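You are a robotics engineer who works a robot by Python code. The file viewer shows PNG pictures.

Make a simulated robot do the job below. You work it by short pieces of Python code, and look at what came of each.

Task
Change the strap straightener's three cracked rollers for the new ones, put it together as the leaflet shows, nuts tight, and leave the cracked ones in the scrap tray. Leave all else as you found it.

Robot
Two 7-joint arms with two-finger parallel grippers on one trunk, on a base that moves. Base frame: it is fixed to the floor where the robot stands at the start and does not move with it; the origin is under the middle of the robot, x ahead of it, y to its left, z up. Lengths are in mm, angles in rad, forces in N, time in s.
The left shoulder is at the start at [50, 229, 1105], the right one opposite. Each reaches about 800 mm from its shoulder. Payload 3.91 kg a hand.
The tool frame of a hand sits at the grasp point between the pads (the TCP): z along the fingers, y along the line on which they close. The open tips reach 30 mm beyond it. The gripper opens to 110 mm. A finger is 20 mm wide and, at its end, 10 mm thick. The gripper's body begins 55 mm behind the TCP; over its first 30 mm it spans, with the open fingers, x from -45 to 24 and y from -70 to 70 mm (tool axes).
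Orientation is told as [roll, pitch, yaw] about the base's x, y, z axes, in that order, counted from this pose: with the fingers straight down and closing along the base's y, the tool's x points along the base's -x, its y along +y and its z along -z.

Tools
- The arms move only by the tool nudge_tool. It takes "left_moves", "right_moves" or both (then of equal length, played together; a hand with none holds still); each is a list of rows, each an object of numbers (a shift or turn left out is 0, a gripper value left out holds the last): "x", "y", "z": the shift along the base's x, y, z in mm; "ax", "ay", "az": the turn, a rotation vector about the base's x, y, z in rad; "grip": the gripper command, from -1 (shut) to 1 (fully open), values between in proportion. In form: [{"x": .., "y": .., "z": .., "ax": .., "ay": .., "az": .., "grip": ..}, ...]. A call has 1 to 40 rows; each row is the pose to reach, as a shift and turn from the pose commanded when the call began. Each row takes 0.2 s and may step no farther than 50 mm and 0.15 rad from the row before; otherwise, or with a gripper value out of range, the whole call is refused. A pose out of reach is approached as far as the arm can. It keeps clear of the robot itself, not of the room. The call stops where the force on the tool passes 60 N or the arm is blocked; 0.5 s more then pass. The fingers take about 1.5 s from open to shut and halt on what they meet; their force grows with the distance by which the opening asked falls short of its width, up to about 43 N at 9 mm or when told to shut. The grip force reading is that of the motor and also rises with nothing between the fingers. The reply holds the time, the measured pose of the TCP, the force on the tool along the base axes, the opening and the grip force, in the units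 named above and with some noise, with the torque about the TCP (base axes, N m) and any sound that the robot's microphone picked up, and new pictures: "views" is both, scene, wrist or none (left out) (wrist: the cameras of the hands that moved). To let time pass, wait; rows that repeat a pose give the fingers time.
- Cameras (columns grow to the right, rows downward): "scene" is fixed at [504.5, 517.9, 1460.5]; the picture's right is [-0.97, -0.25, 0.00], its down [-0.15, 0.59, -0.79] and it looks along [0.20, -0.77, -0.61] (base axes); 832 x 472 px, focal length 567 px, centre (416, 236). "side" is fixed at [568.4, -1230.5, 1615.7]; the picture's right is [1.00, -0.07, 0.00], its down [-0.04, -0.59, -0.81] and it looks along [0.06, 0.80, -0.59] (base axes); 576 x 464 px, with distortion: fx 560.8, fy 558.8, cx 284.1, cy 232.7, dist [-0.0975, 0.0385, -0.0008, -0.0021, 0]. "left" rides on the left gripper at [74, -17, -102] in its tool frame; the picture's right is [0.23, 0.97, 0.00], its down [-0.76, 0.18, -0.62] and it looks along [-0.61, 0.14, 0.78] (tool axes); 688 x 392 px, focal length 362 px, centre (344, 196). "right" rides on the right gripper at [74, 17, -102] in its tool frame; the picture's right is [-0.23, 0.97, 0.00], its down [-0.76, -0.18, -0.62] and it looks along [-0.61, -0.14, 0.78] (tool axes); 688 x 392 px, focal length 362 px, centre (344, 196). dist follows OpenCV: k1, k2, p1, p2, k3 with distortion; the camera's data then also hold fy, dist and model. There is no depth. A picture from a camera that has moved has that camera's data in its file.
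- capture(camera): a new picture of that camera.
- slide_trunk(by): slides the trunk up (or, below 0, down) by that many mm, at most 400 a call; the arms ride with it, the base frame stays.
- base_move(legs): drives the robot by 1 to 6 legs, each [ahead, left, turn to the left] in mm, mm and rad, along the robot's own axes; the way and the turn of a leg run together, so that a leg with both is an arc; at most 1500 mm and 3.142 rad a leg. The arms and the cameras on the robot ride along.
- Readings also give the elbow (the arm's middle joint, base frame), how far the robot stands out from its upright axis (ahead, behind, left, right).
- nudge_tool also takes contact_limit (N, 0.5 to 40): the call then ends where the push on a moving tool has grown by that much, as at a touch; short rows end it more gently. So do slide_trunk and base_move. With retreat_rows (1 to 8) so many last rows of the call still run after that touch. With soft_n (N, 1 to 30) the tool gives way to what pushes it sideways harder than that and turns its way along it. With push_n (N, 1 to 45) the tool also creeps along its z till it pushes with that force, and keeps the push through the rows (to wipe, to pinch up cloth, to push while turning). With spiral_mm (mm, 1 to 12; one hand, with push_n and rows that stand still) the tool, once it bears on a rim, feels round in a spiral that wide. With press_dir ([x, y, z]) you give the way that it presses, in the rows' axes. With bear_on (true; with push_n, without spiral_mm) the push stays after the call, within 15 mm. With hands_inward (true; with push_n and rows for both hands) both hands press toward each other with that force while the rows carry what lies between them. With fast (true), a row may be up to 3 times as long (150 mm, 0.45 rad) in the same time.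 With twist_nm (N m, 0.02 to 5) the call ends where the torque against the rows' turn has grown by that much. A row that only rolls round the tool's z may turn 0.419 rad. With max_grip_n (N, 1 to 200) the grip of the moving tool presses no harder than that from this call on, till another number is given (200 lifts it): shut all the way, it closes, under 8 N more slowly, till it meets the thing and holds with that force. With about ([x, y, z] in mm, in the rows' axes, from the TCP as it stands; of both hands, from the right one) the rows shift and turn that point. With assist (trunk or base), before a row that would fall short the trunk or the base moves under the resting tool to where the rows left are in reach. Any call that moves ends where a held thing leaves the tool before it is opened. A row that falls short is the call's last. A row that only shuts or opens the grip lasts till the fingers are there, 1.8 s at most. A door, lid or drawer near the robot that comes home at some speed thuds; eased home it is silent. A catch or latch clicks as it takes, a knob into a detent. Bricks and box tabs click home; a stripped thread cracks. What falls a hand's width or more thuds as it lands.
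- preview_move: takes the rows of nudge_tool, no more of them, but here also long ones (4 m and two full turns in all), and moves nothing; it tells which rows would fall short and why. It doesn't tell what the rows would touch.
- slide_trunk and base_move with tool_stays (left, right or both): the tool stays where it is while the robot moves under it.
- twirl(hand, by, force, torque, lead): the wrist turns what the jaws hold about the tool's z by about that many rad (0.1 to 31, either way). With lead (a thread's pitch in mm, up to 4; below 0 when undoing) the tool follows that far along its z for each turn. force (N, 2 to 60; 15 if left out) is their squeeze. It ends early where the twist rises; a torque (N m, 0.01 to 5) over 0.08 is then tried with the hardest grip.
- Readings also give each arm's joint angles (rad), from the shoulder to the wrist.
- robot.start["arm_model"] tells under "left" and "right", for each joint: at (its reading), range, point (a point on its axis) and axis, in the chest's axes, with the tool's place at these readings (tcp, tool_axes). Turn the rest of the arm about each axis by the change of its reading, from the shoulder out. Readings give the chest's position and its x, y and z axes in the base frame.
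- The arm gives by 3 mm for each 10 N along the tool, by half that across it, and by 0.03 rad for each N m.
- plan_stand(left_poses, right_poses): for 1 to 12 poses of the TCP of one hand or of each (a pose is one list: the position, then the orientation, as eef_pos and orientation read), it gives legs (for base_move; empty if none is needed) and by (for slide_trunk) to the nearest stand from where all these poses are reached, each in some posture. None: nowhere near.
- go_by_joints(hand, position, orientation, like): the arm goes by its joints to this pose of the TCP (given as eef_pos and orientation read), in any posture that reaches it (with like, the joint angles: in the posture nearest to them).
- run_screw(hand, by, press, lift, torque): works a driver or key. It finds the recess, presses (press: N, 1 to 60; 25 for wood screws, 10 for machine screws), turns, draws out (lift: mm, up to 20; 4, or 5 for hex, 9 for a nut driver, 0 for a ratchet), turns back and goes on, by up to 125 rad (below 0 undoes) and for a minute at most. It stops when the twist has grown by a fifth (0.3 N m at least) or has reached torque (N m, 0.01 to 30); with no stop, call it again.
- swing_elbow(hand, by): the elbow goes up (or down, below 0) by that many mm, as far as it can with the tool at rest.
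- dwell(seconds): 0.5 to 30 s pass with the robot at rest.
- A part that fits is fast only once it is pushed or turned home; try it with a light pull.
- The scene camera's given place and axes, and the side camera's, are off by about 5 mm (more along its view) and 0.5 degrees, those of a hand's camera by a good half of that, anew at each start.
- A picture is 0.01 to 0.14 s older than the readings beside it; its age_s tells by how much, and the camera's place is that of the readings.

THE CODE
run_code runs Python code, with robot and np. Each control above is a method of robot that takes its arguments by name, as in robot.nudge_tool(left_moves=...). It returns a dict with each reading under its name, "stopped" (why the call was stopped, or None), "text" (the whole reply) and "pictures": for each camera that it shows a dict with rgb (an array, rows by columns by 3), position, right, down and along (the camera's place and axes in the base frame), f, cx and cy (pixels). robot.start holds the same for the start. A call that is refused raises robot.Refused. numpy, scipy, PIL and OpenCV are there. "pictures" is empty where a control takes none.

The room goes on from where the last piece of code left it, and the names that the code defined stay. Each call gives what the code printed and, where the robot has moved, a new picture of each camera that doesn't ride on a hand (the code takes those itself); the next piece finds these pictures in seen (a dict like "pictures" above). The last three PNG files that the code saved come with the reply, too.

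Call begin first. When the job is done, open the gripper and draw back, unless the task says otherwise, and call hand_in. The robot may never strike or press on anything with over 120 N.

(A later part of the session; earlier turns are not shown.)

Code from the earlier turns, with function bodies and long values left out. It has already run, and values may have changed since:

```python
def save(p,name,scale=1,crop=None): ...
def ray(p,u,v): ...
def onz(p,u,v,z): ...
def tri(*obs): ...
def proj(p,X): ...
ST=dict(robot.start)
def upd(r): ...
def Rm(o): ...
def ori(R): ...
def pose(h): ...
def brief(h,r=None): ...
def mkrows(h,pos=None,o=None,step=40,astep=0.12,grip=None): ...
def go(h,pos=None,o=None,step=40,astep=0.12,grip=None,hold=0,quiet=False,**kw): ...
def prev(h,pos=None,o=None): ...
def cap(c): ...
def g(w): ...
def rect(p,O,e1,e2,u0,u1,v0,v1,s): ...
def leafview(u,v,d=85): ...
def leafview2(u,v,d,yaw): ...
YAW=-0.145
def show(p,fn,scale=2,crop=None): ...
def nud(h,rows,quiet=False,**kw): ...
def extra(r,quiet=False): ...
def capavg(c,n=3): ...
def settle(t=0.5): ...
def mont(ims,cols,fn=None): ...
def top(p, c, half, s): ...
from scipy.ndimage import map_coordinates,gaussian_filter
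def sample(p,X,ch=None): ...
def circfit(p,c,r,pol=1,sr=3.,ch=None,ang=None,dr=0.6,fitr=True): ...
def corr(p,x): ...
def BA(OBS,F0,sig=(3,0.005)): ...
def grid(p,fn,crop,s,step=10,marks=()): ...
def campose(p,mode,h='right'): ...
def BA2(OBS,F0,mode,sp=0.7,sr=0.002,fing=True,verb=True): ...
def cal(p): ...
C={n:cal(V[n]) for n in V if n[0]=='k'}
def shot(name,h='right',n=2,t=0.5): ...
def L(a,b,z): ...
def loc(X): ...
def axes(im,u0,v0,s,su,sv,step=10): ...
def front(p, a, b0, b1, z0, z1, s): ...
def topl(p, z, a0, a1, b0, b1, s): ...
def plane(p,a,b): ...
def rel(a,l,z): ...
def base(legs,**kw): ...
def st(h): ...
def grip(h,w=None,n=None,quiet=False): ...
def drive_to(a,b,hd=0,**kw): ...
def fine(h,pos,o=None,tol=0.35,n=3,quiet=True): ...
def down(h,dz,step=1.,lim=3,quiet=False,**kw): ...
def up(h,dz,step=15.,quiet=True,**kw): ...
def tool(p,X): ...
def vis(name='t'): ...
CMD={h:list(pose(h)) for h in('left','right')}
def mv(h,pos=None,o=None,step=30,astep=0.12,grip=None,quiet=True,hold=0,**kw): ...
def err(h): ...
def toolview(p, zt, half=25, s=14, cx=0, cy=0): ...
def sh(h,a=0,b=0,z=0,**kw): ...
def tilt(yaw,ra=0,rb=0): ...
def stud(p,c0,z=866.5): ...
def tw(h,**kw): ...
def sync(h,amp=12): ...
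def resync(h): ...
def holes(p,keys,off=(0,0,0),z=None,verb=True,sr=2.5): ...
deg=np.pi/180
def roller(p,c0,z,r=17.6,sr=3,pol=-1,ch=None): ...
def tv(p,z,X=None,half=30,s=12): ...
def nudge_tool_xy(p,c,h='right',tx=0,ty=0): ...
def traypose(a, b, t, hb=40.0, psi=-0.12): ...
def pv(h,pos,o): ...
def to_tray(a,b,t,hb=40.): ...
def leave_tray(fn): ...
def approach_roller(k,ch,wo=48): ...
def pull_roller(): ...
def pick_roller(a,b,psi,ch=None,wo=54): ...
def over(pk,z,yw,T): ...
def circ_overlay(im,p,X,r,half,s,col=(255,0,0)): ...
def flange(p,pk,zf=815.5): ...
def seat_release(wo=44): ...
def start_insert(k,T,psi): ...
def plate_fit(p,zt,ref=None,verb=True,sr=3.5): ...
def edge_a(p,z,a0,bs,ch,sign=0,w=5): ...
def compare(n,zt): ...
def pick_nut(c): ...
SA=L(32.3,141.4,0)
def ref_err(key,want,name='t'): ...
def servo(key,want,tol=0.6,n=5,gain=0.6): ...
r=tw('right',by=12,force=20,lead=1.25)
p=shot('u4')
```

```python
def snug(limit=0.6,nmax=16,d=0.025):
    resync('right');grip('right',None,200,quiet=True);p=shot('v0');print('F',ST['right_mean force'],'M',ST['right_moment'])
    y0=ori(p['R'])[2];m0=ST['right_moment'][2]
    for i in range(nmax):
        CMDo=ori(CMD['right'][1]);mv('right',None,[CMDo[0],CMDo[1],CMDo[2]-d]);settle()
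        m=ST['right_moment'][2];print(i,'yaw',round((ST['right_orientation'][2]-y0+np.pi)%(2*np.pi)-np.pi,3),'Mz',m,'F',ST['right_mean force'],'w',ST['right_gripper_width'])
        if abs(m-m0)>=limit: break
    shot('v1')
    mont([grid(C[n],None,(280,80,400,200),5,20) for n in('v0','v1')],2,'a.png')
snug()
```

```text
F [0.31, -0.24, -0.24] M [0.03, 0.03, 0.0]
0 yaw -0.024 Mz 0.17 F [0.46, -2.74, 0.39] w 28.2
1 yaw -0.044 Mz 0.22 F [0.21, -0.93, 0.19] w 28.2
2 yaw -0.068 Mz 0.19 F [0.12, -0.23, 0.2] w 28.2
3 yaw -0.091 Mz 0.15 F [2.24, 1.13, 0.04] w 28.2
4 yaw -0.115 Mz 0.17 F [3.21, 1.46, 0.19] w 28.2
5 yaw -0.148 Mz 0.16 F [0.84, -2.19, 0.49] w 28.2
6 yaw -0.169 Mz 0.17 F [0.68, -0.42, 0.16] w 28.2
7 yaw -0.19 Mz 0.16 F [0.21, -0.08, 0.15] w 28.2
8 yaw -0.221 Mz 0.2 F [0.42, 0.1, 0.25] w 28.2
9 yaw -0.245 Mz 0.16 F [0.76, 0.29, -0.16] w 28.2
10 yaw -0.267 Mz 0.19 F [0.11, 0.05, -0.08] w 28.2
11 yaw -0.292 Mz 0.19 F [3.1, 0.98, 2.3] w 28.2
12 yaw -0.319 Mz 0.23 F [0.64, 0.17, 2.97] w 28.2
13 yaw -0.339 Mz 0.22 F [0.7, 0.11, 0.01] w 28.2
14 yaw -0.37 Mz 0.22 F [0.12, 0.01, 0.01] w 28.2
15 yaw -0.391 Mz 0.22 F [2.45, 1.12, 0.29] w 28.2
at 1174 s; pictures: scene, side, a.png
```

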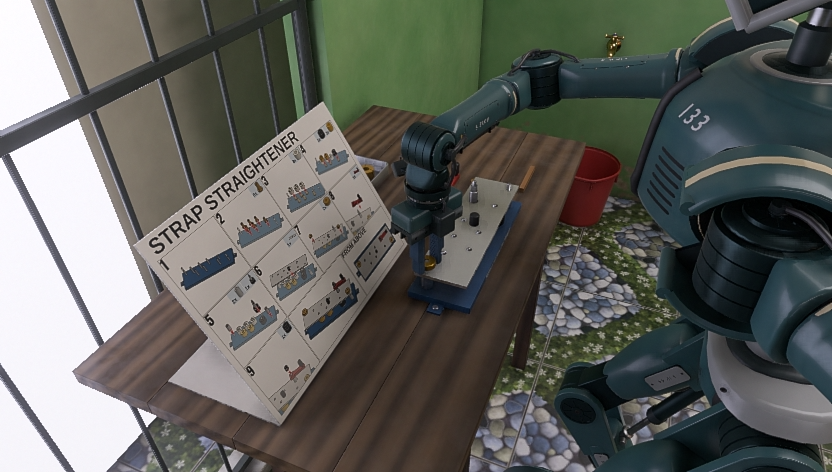

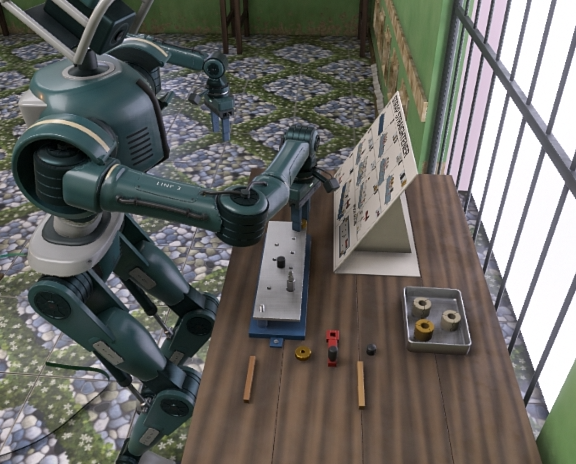

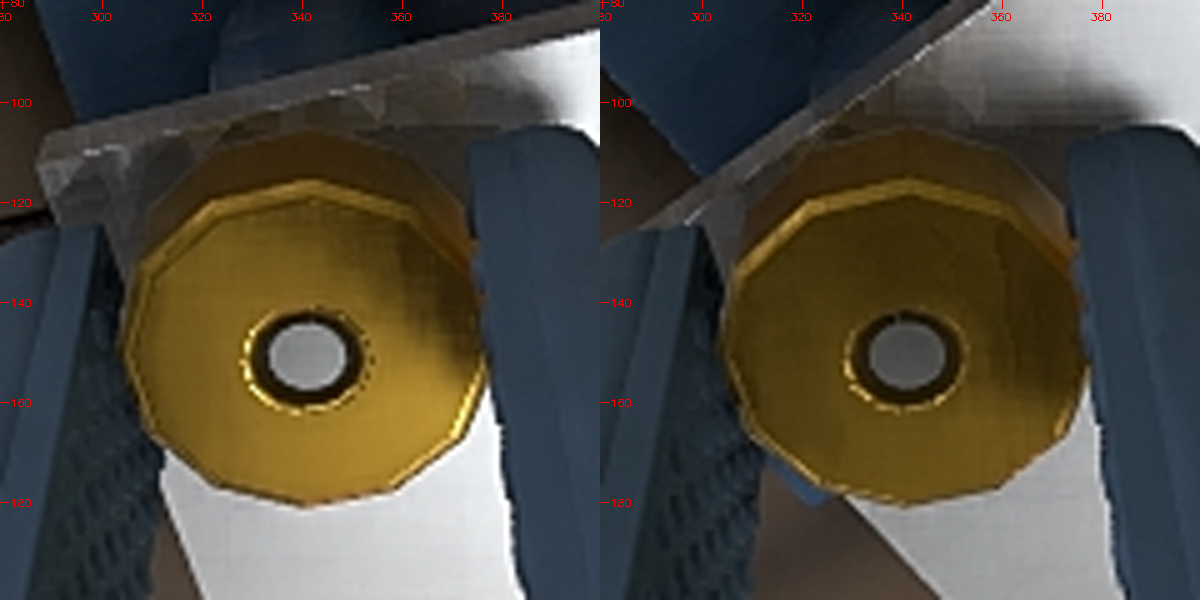

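```python
def snug2(limit=0.5,nmax=12,d=0.08):
    p=shot('v0');y0=ST['right_orientation'][2]
    for i in range(nmax):
        CMDo=ori(CMD['right'][1]);r=mv('right',None,[CMDo[0],CMDo[1],CMDo[2]-d],astep=0.03);mm=ST['right_moment'][2];r2=settle()
        m=ST['right_moment'][2];print(i,'yaw',round((ST['right_orientation'][2]-y0+np.pi)%(2*np.pi)-np.pi,3),'Mz',mm,m,'F',ST['right_mean force'],'j7',ST['right_joint angles'][6])
        if min(m,mm)>=limit or 'heard' in r['text'] or 'heard' in r2['text'] or ST['right_joint angles'][6]>2.85: break
    shot('v1')
    mont([grid(C[n],None,(280,80,400,200),5,20) for n in('v0','v1')],2,'a.png')
snug2()
```

```text
0 yaw -0.084 Mz 0.42 0.21 F [2.62, 1.05, -0.06] j7 1.836
1 yaw -0.158 Mz 0.44 0.24 F [-0.26, 3.19, 0.23] j7 1.909
2 yaw -0.24 Mz 0.46 0.23 F [-0.29, 2.51, -0.1] j7 1.99
3 yaw -0.317 Mz 0.41 0.21 F [-0.01, 0.44, 0.28] j7 2.068
4 yaw -0.395 Mz 0.49 0.25 F [0.28, 0.47, -0.15] j7 2.145
5 yaw -0.477 Mz 0.56 0.26 F [0.31, -0.44, 0.25] j7 2.224
6 yaw -0.558 Mz 0.55 0.31 F [0.54, -0.15, 0.0] j7 2.304
7 yaw -0.629 Mz 0.57 0.54 F [0.7, 1.78, 2.38] j7 2.374
at 1185 s; pictures: scene, side, a.png
```

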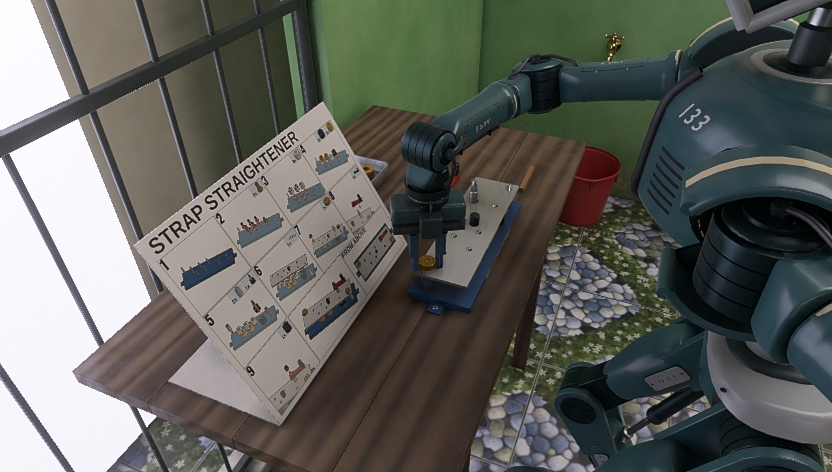

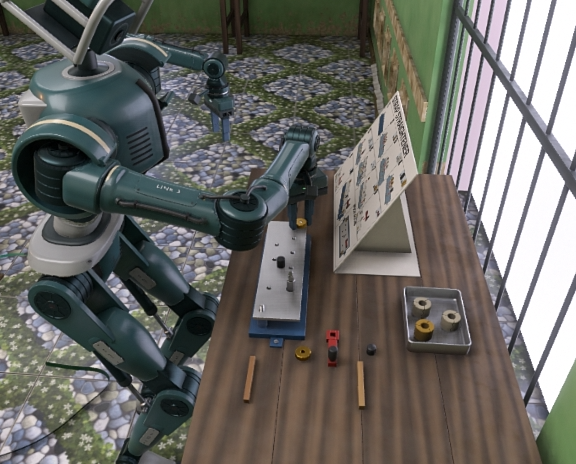

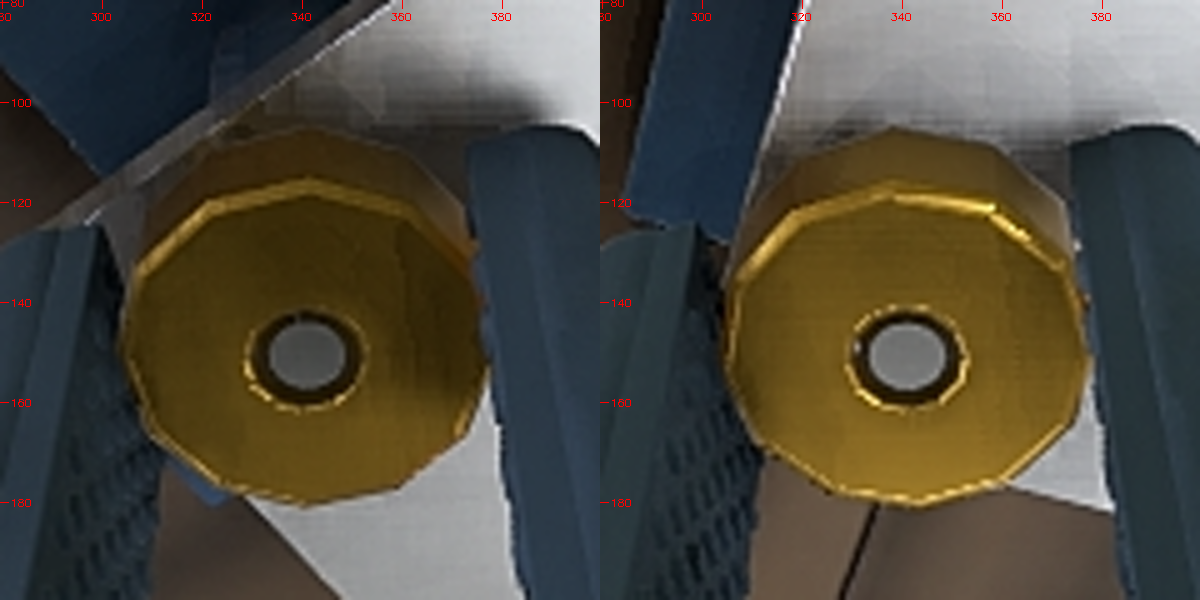

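```python
snug2(limit=0.9,nmax=2,d=0.07)
```

```text
0 yaw -0.073 Mz 0.48 0.45 F [0.19, 0.26, 0.02] j7 2.445
1 yaw -0.146 Mz 0.35 0.33 F [1.39, -1.79, 0.07] j7 2.519
at 1189 s; pictures: scene, side, a.png
```

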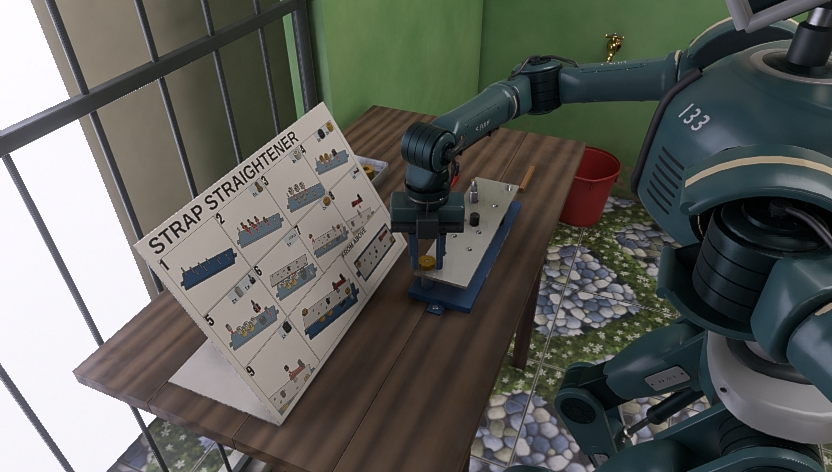

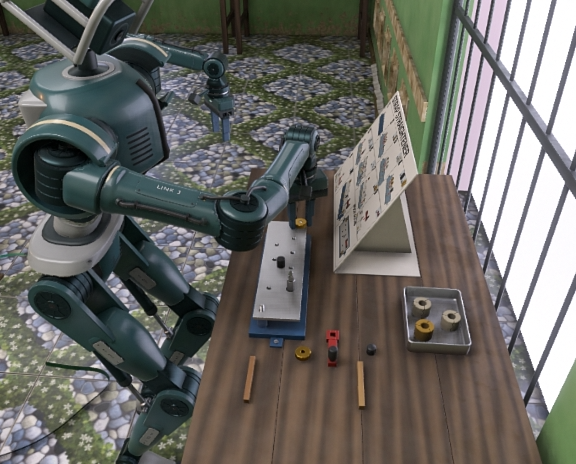

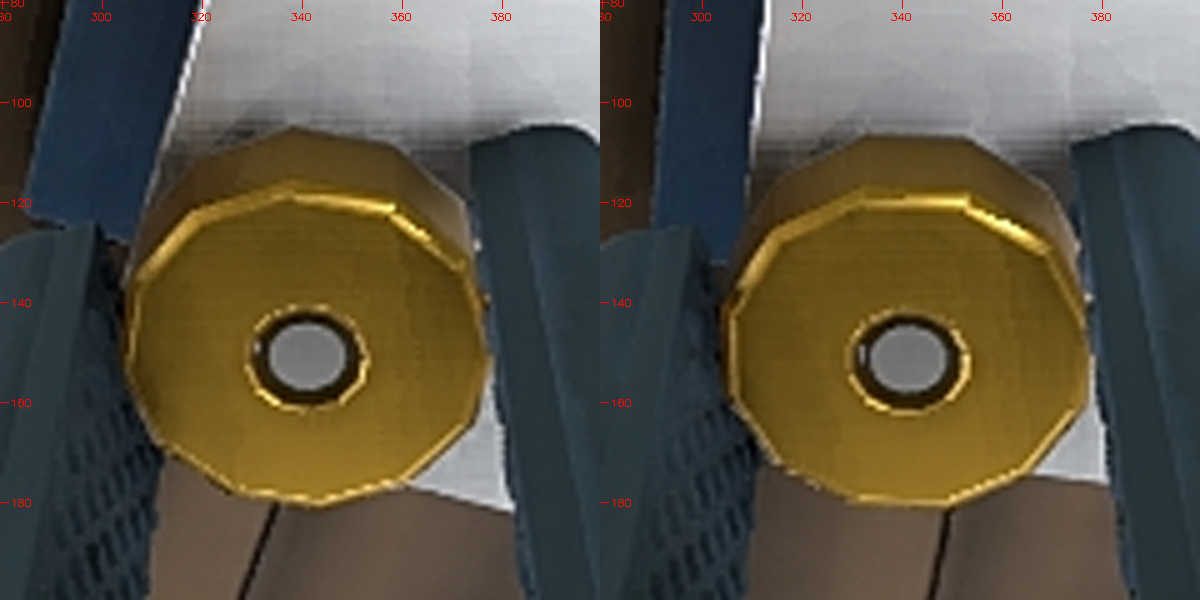

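```python
def nut_phase(p,c,z=866.0):
    # world angle (mod 30 deg) of the nut's corners, from the outline of its top face
    cc,_,_=stud(p,c,z);im=np.asarray(p['rgb'],float)
    a0=np.arctan2(*(cc-p['position'])[[1,0]]);th=np.linspace(a0-1.0,a0+1.0,160)
    best=[]
    for ph in np.arange(0,30,0.25)*deg:
        rr=np.cos(15*deg)/np.cos(((th-ph)%(30*deg))-15*deg);E=np.c_[np.cos(th),np.sin(th),0*th];sc=[]
        for R in np.arange(14.2,15.8,0.1):
            def smp(r):
                d=cc+E*r[:,None]-p['position'];zz=d@p['along'];co=[p['cy']+p['f']*(d@p['down'])/zz,p['cx']+p['f']*(d@p['right'])/zz]
                return np.stack([map_coordinates(im[...,k],co,order=1) for k in range(3)],1)
            sc.append(np.sqrt(np.abs(smp(rr*R-0.3)-smp(rr*R+0.3)).sum(1)).mean())
        best.append((max(sc),ph/deg))
    return max(best)[1]
grip('right',42,quiet=True);p=shot('t');ph=nut_phase(p,SA);yw=ori(p['R'])[2];print('phase',ph,'yaw',yw/deg)
# pads are parallel to tool x; flats lie parallel to it when a corner is at yaw+15 (mod 30)
dy=((ph-15-yw/deg)%30+60)*deg;o=ori(CMD['right'][1]);mv('right',L(32.2,141.5,885.5),[0,0,o[2]+dy])
p=shot('t');print('phase',nut_phase(p,SA),'yaw',ori(p['R'])[2]/deg,tool(p,stud(p,SA)[0]),loc(p['tcp']))
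grip('right',None,200);snug2(limit=0.9,nmax=4,d=0.04)
grip('right',42,quiet=True);p=shot('t');print('phase after',nut_phase(p,SA))
```

```text
phase 13.75 yaw 103.21000882623976
phase 13.0 yaw 178.4540830357454 [-2.149 -1.117 19.609] [ 32.795 141.524 886.1  ]
right t 1194.1 pos [677.9, -176.1, 885.6] ori [-0.002, -0.003, 3.119] F [0.0, 2.5, 0.9] M [0.03, -0.07, -0.01] w 28.1 gf 43.3 STOP: None
   >> right joints allow a turn about the tool's z of: [1.745, -4.189]
0 yaw -0.027 Mz 0.49 0.46 F [-0.55, 2.69, 1.88] j7 1.243
1 yaw -0.063 Mz 0.54 0.57 F [-0.67, 2.63, 1.08] j7 1.285
2 yaw -0.099 Mz 0.65 0.64 F [-0.27, 3.13, 0.28] j7 1.319
3 yaw -0.148 Mz 0.51 0.53 F [-1.82, 2.36, -0.15] j7 1.365
phase after 13.25
at 1201 s; pictures: scene, side, a.png
```

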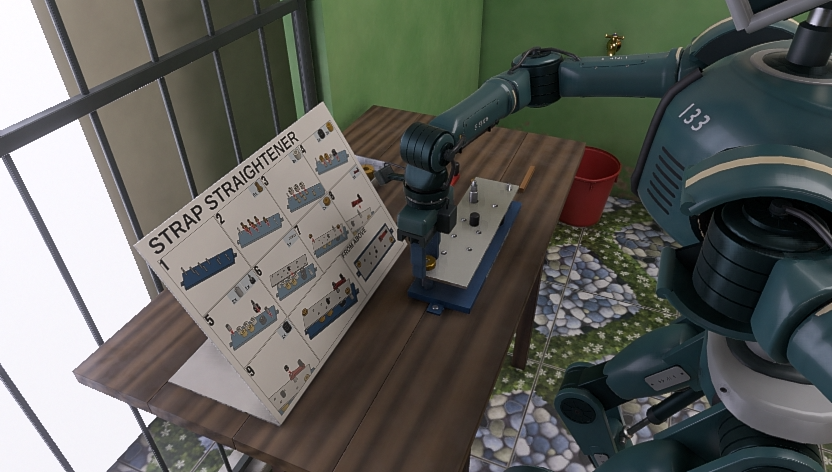

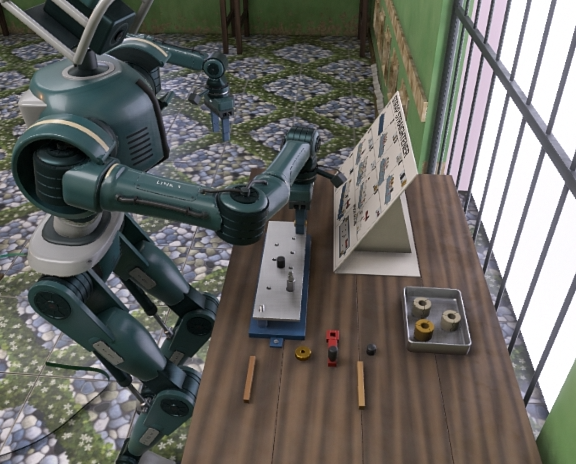

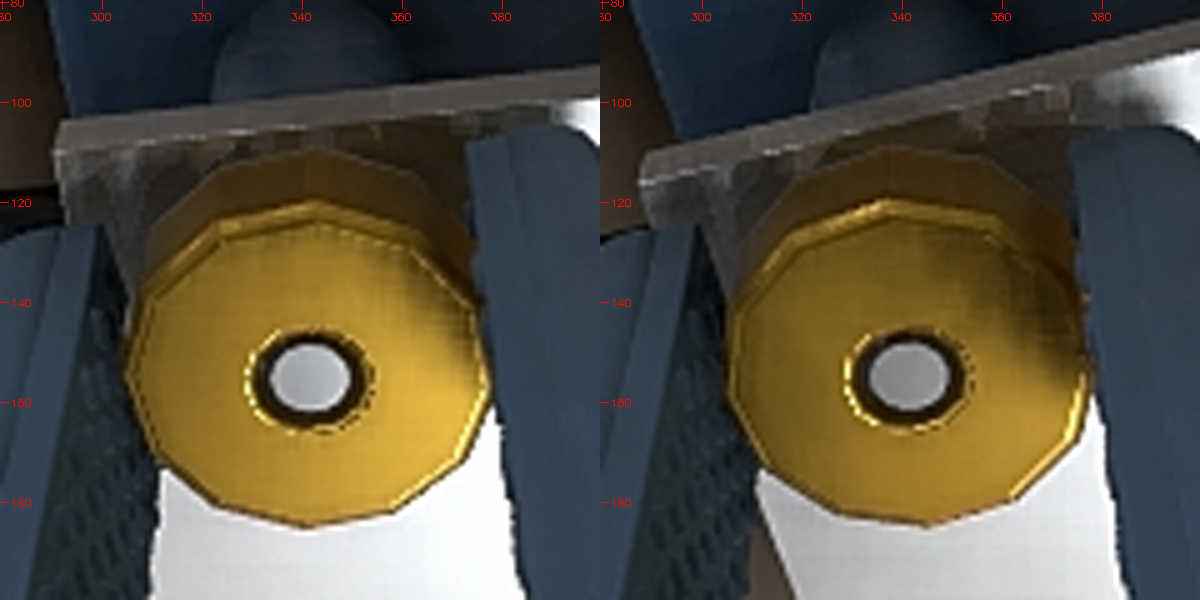

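```python
sh('right',z=30,step=6,contact_limit=4);sh('right',z=50)
mv('right',L(10,60,965),[0,0,YAW-1.6],astep=0.14);mv('right',L(30,-100,965),[0,0,YAW],astep=0.14,grip=g(46));sync('right')
mv('right',L(55.5,-204.7,950),[0,0,YAW]);mv('right',L(55.5,-204.7,872),step=20)
p=shot('t');c,r,s=circfit(p,L(55.5,-204.7,814),4.1,1,sr=4);print(loc(c),r,s,tool(p,c));assert abs(r-4.1)<0.4 and s>6
T=pick_nut(c)
SB=L(-27.8,-138.8,0)
mv('right',over(SB,948,YAW,T),[0,0,YAW]);mv('right',over(SB,940,YAW,T),step=2)
p=shot('u0');H=holes(p,['K','W3','Y2'])
mont([tv(p,865.5,None,15,24),grid(p,None,(280,0,520,200),3,20,marks=[proj(p,x) for x in H.values()])],2,'b.png');
```

```text
sync [-0.553 -0.015 -0.5    2.944 -0.597  0.667] [0.505 0.926 0.455 0.13  0.889 0.744]
[  56.07  -204.521  814.   ] 4.109802728385897 10.542668753175581 [-0.126  1.538 57.197]
[  56.317 -203.563  814.   ] 4.02 10.2 [ 0.052  0.107 19.1  ] [  56.31 -203.6   833.1 ] [  -3.682   -3.114 -144.489]
right t 1223.5 pos [651.3, -521.6, 833.2] ori [-0.003, -0.004, -0.144] F [-1.1, 0.4, -0.2] M [-0.02, 0.01, 0.0] w 28.4 gf 22.4 STOP: None
   >> right joints allow a turn about the tool's z of: [5.411, -0.524]
held bore [ 0.223 -0.022 19.2  ] 4.065418971656895 9.569405169510427 [  -3.558   -3.407 -144.419]
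   K [-20.723 -73.537 852.025] 4.85 9.0 tool [-6.001 65.113 86.005]
   W3 [ 19.835  -7.67  852.11 ] 5.19 9.1 tool [-46.509 131.012  85.913]
   Y2 [-17.053  18.581 852.004] 5.22 8.7 tool [ -9.6   157.233  85.761]
at 1230 s; pictures: scene, side, a.png, b.png
```

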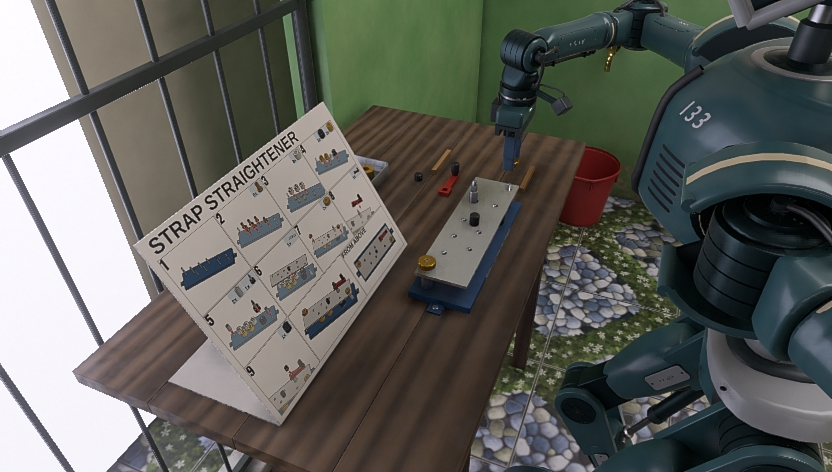

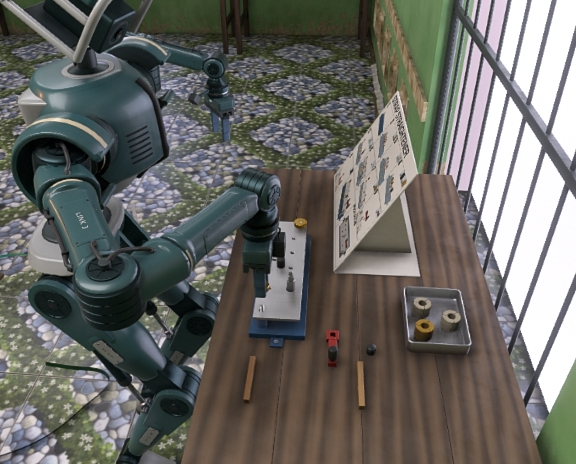

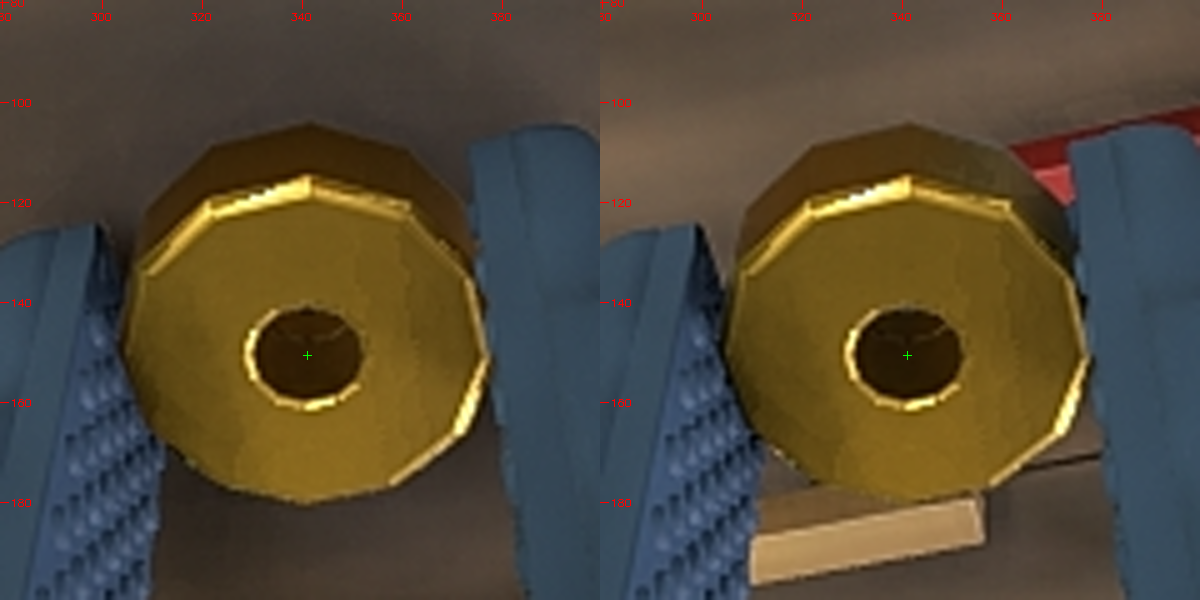

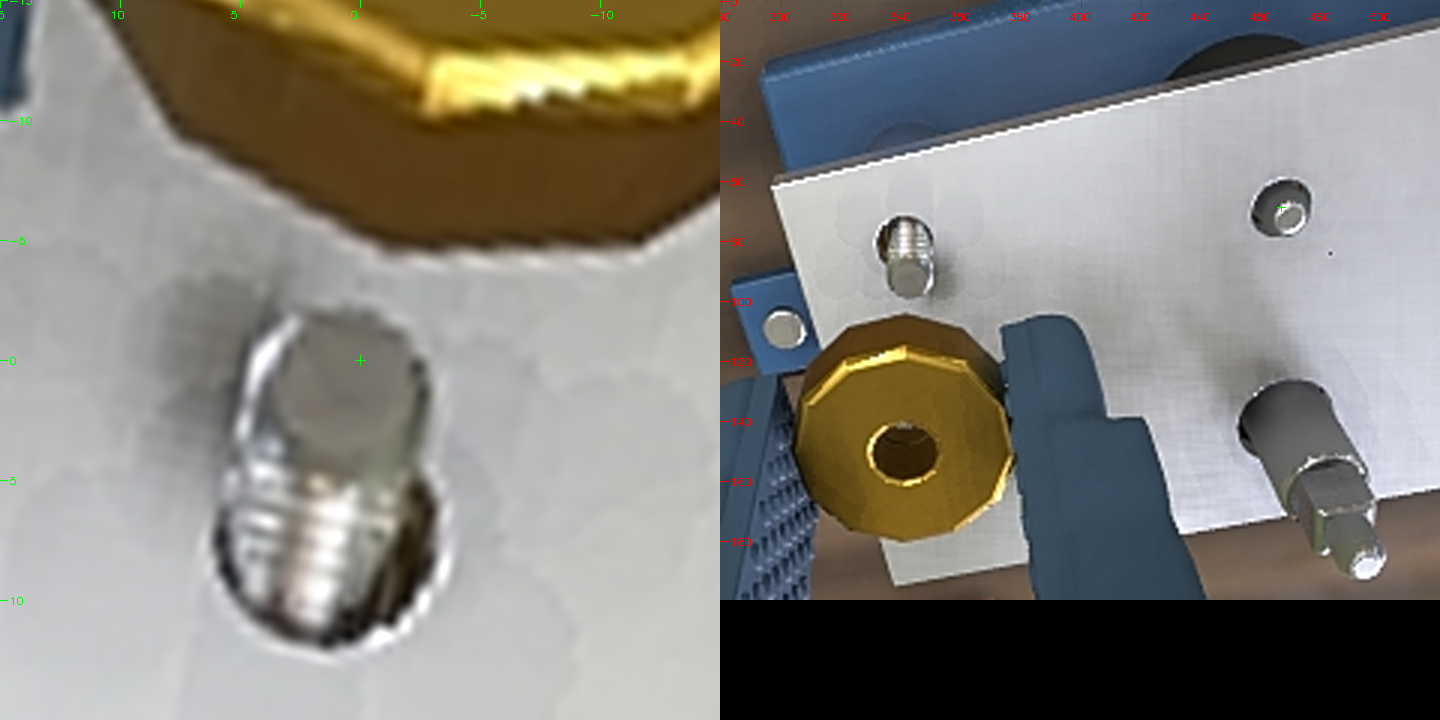

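```python
WB=T[:2]+np.array([-7.2,64.55])
sh('right',z=-27,step=2.5);sh('right',z=-9,step=1,contact_limit=3)
print(servo('K',WB,n=6))
sh('right',z=-15,step=0.6,contact_limit=3,quiet=False)
p,c,e=ref_err('K',WB,'u1');grid(p,'a.png',(280,40,520,220),5,20);
```

```text
ref K off [0.388 1.714] 4.92 10.4 tcp [ -26.481 -139.086  903.4  ] [  -5.245   -4.097 -144.801] [-0.19, 0.03, -0.46]
ref K off [-0.627  0.866] 4.99 10.3 tcp [ -28.39  -139.163  904.   ] [  -2.965   -2.454 -145.33 ] [0.01, 0.41, -0.28]
ref K off [0.73  0.303] 4.92 10.2 tcp [ -26.312 -138.859  904.3  ] [  -3.372   -4.146 -143.97 ] [-0.39, -0.17, -0.74]
ref K off [-0.799  0.568] 4.92 10.2 tcp [ -26.879 -138.437  905.   ] [  -3.929   -5.058 -142.74 ] [0.25, 0.29, -0.76]
ref K off [ 0.682 -1.371] 4.89 10.1 tcp [ -25.908 -136.779  903.   ] [  -3.839   -4.182 -145.244] [0.06, 0.18, -0.65]
ref K off [-1.087 -0.405] 4.99 10.2 tcp [ -27.714 -138.255  904.3  ] [  -3.353   -3.584 -145.011] [-0.04, 0.2, -0.78]
False
right t 1243.1 pos [578.7, -445.4, 899.9] ori [-0.004, -0.004, -0.145] F [-0.3, 0.4, 0.4] M [-0.02, 0.03, -0.04] w 28.4 gf 21.7 STOP: stopped in row 11 (right hand): the force on the tool changed by as much as was asked; the commanded pose now lies on the row's line, as far along as the tool got
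   >> right joints allow a turn about the tool's z of: [5.061, -0.873] | stopped in row 11 (right hand): the force on the tool changed by as much as was asked; the commanded pose now lies on the row's line, as far along as the tool got
ref K off [-0.437  0.132] 4.98 9.8 tcp [ -26.44  -138.676  899.9  ] [  -4.1     -1.943 -143.67 ] [-1.55, 0.14, -0.4]
at 1244 s; pictures: scene, side, a.png
```

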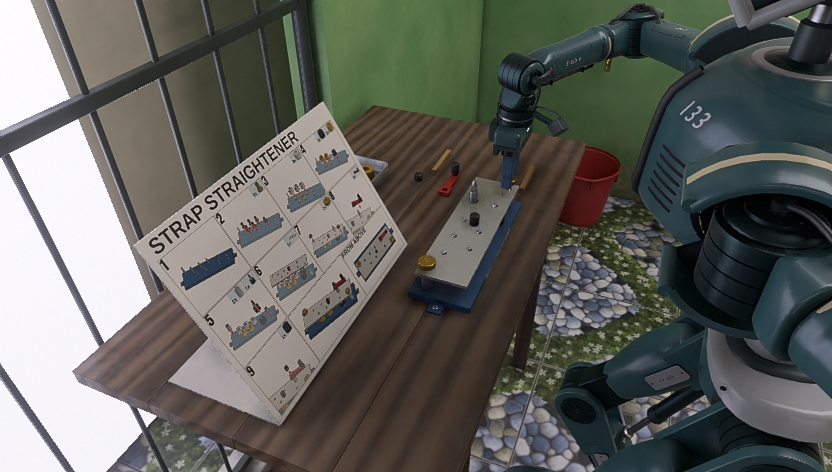

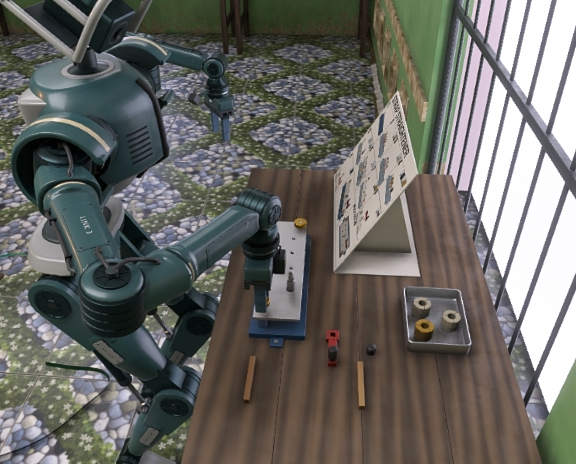

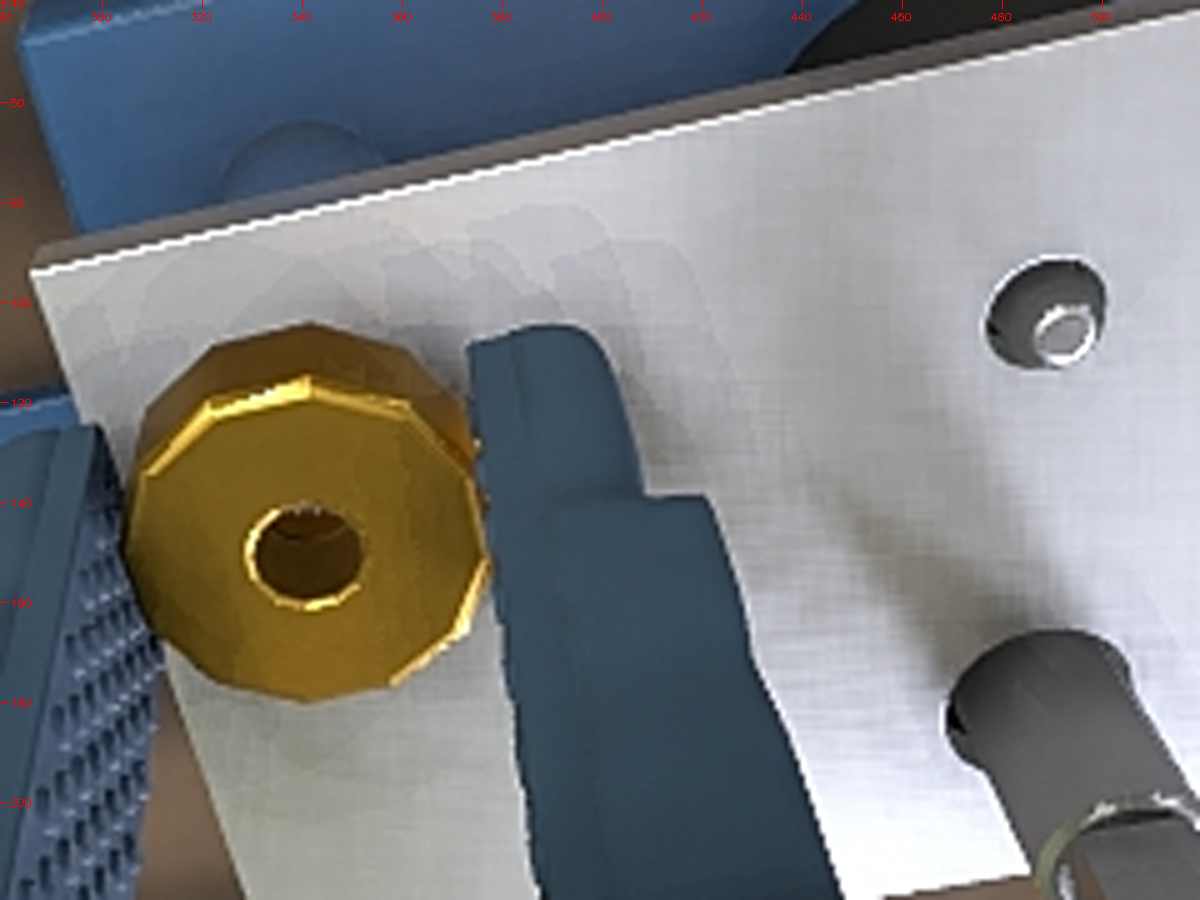

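```python
sh('right',a=-0.6,z=-0.5)
sh('right',z=-11,step=0.5,contact_limit=5,quiet=False)
p,c,e=ref_err('K',WB,'u1');grid(p,'a.png',(280,40,520,220),5,20);
```

```text
right t 1248.5 pos [578.1, -444.3, 891.8] ori [0.0, -0.003, -0.146] F [0.2, -0.2, 0.5] M [0.01, -0.01, -0.02] w 28.4 gf 21.7 STOP: stopped in row 20 (right hand): the force on the tool changed by as much as was asked; the commanded pose now lies on the row's line, as far along as the tool got
   >> right joints allow a turn about the tool's z of: [5.061, -0.873] | stopped in row 20 (right hand): the force on the tool changed by as much as was asked; the commanded pose now lies on the row's line, as far along as the tool got
ref K off [-0.434 -0.179] 4.87 10.7 tcp [ -27.193 -137.674  891.8  ] [  -3.589   -1.455 -145.932] [-1.82, -0.76, 0.39]
at 1249 s; pictures: scene, side, a.png
```

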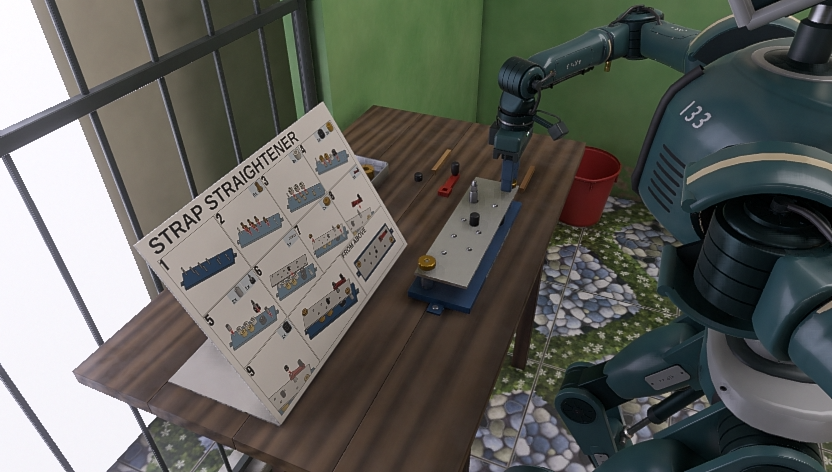

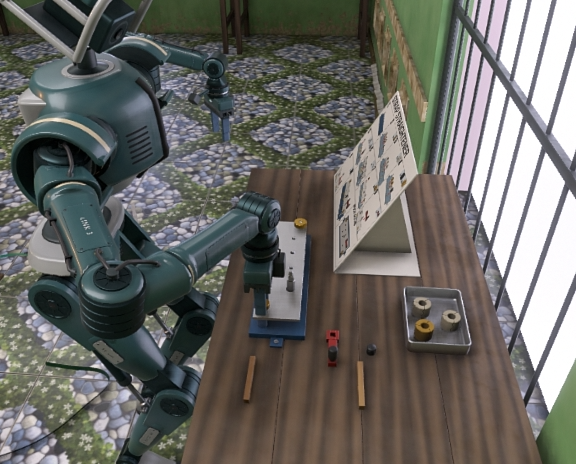

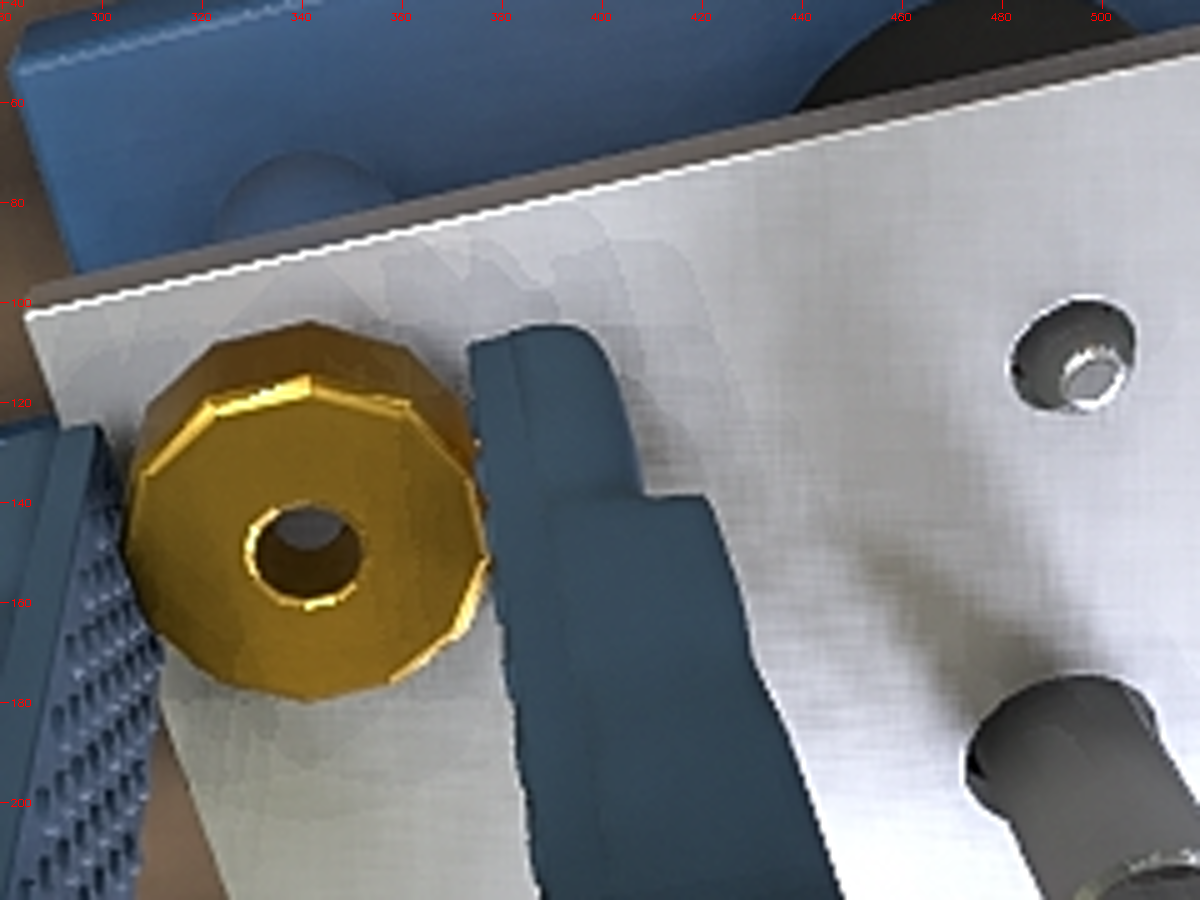

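```python
sh('right',a=-0.3,b=-0.2,z=-1.5);settle();print(loc(ST['right_eef_pos']),ST['right_mean force'])
r=tw('right',by=9.4,force=15,lead=1.25);shot('u2')
if not r['stopped']:
    r=tw('right',by=14,force=15,lead=1.25)
p=shot('u3');print(p['ori'])
mont([grid(C[n],None,(280,80,400,200),5,20) for n in('u2','u3')],2,'a.png');
```

```text
[ -27.193 -137.674  891.8  ] [-3.44, -1.82, 2.62]
right t 1278.7 pos [576.4, -444.4, 889.1] ori [0.009, -0.006, 3.025] F [0.5, 1.0, 0.0] M [0.0, 0.0, -0.03] w 44.6 gf 0.0 STOP: None
   >> fingers rolled: 9.407 | strokes: 4
local [ -28.959 -138.033  889.1  ]
right t 1328.7 pos [578.0, -444.3, 887.0] ori [0.008, 0.01, 1.57] F [0.2, -0.1, -0.5] M [-0.02, -0.02, -0.02] w 44.6 gf 0.0 STOP: None
   >> fingers rolled: 13.998 | strokes: 6
local [ -27.39  -137.703  887.   ]
[0.008 0.01  1.57 ]
at 1329 s; pictures: scene, side, a.png
```

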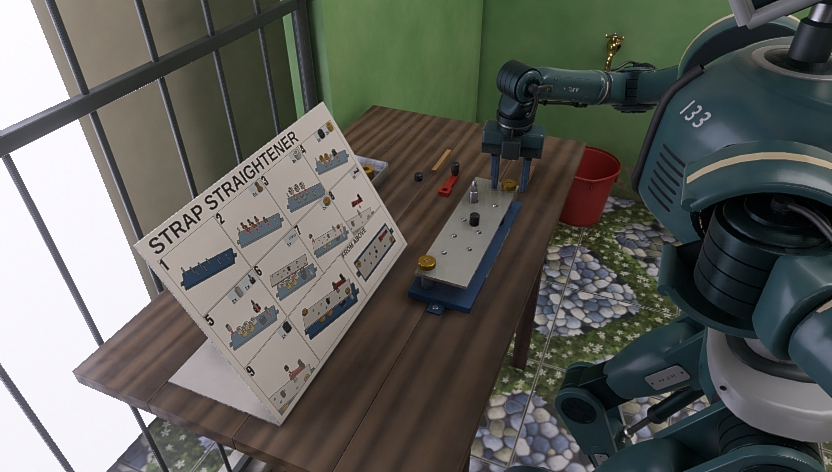

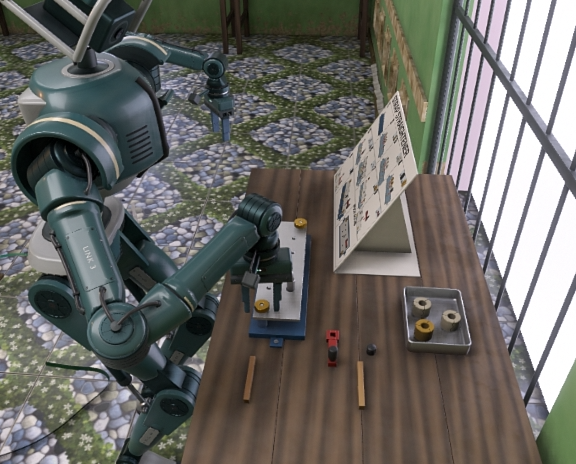

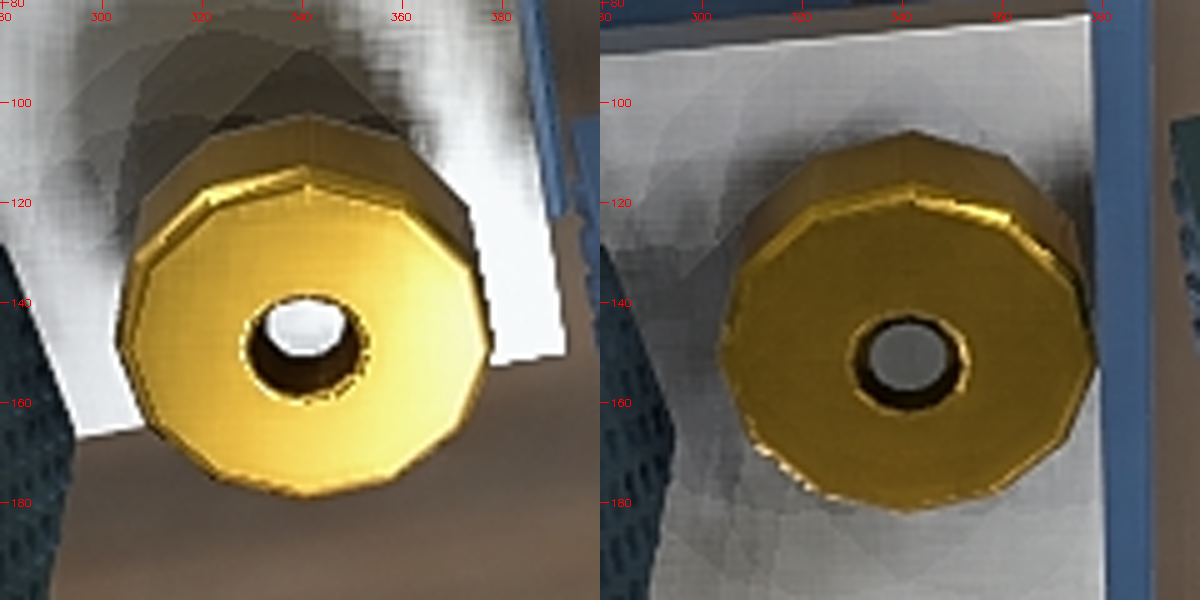

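```python
resync('right');mv('right',L(-27.7,-138.4,886.5),[0,0,1.57])
r=tw('right',by=12,force=20,lead=1.25)
p=shot('u4');print(p['ori'],ST['right_joint angles'],tool(p,stud(p,SB)[0]));grid(p,'a.png',(240,60,440,220),5,20);
```

```text
right t 1360.4 pos [578.2, -444.9, 885.3] ori [-0.005, 0.009, -3.105] F [0.0, 0.1, -0.1] M [-0.01, 0.0, 0.0] w 43.9 gf 0.1 STOP: it turns too hard, or the strokes slip, at about 0.37 N m
   >> fingers rolled: 3.613 | strokes: 4 | stopped: it turns too hard, or the strokes slip, at about 0.37 N m
local [ -27.106 -138.268  885.3  ]
[-0.005  0.009 -3.105] [0.838, 0.965, -0.942, 2.1, -1.92, 1.747, 0.791] [-0.741 -0.193 18.796]
at 1361 s; pictures: scene, side, a.png
```

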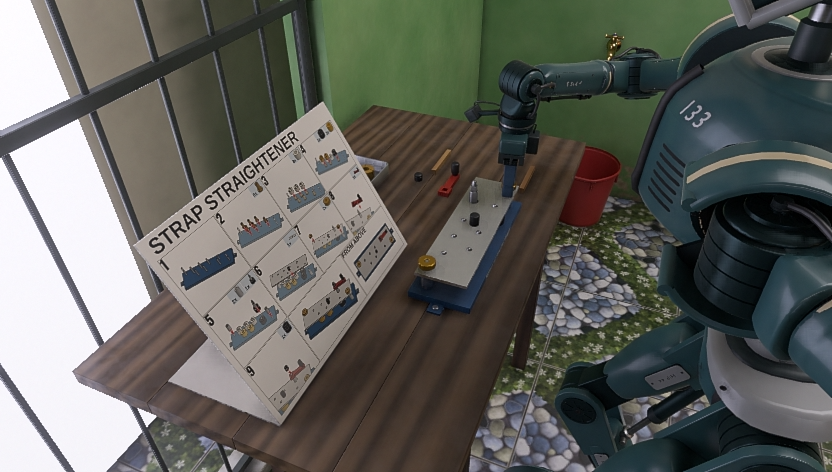

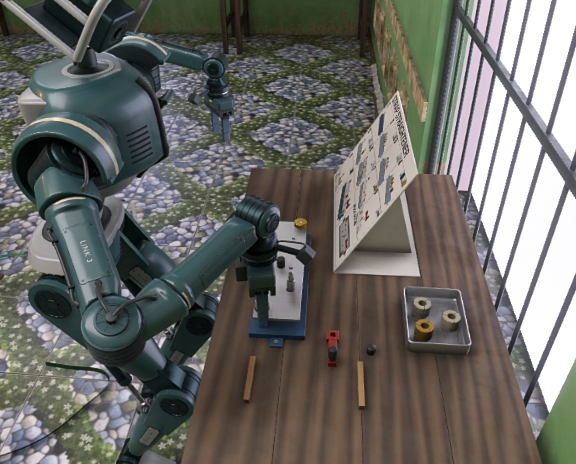

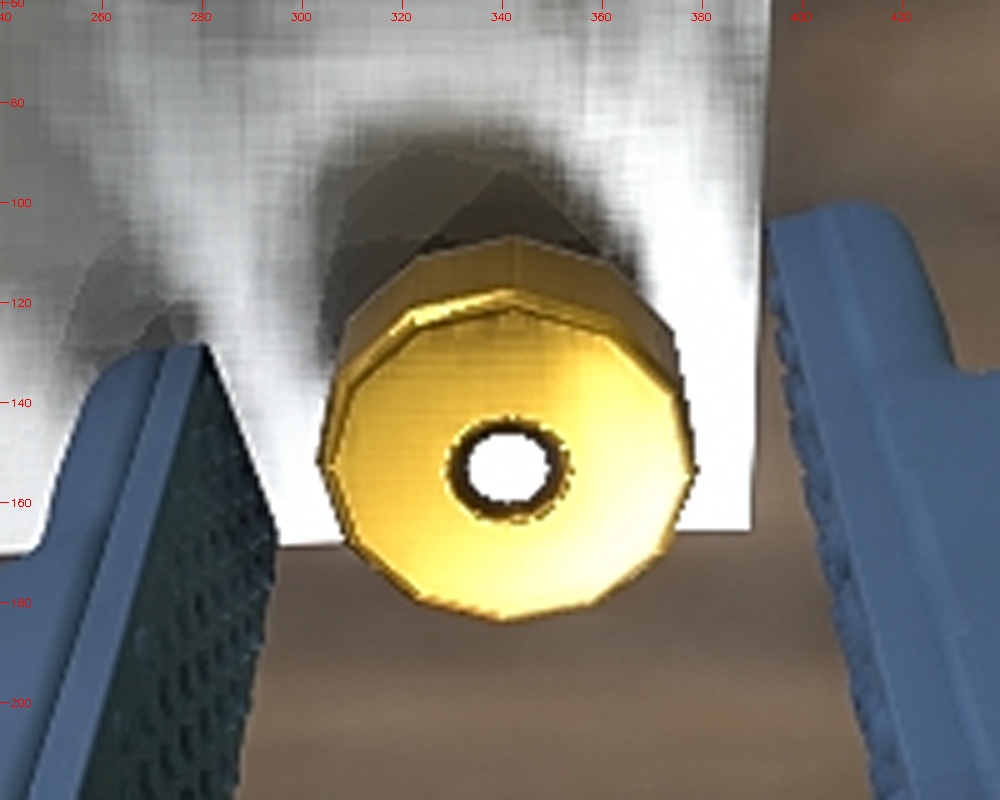

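```python
resync('right');grip('right',None,200,quiet=True)
snug2(limit=0.52,nmax=20,d=0.08)
```

```text
0 yaw -0.073 Mz 0.32 0.21 F [0.01, -0.39, -0.1] j7 0.864
1 yaw -0.152 Mz 0.33 0.19 F [0.08, -0.27, -0.52] j7 0.942
2 yaw -0.231 Mz 0.33 0.17 F [-0.21, -0.81, 0.1] j7 1.021
3 yaw -0.308 Mz 0.38 0.22 F [-0.36, 0.0, 0.32] j7 1.096
4 yaw -0.389 Mz 0.4 0.23 F [-0.01, 0.16, 0.23] j7 1.176
5 yaw -0.468 Mz 0.42 0.23 F [0.18, 0.18, 0.01] j7 1.253
6 yaw -0.55 Mz 0.45 0.24 F [-2.56, -1.25, 0.22] j7 1.333
7 yaw -0.627 Mz 0.45 0.24 F [0.02, -0.31, 0.28] j7 1.407
8 yaw -0.706 Mz 0.55 0.26 F [0.34, -0.2, 0.53] j7 1.487
9 yaw -0.776 Mz 0.63 0.56 F [0.29, 0.27, -0.03] j7 1.557
at 1376 s; pictures: scene, side, a.png
```

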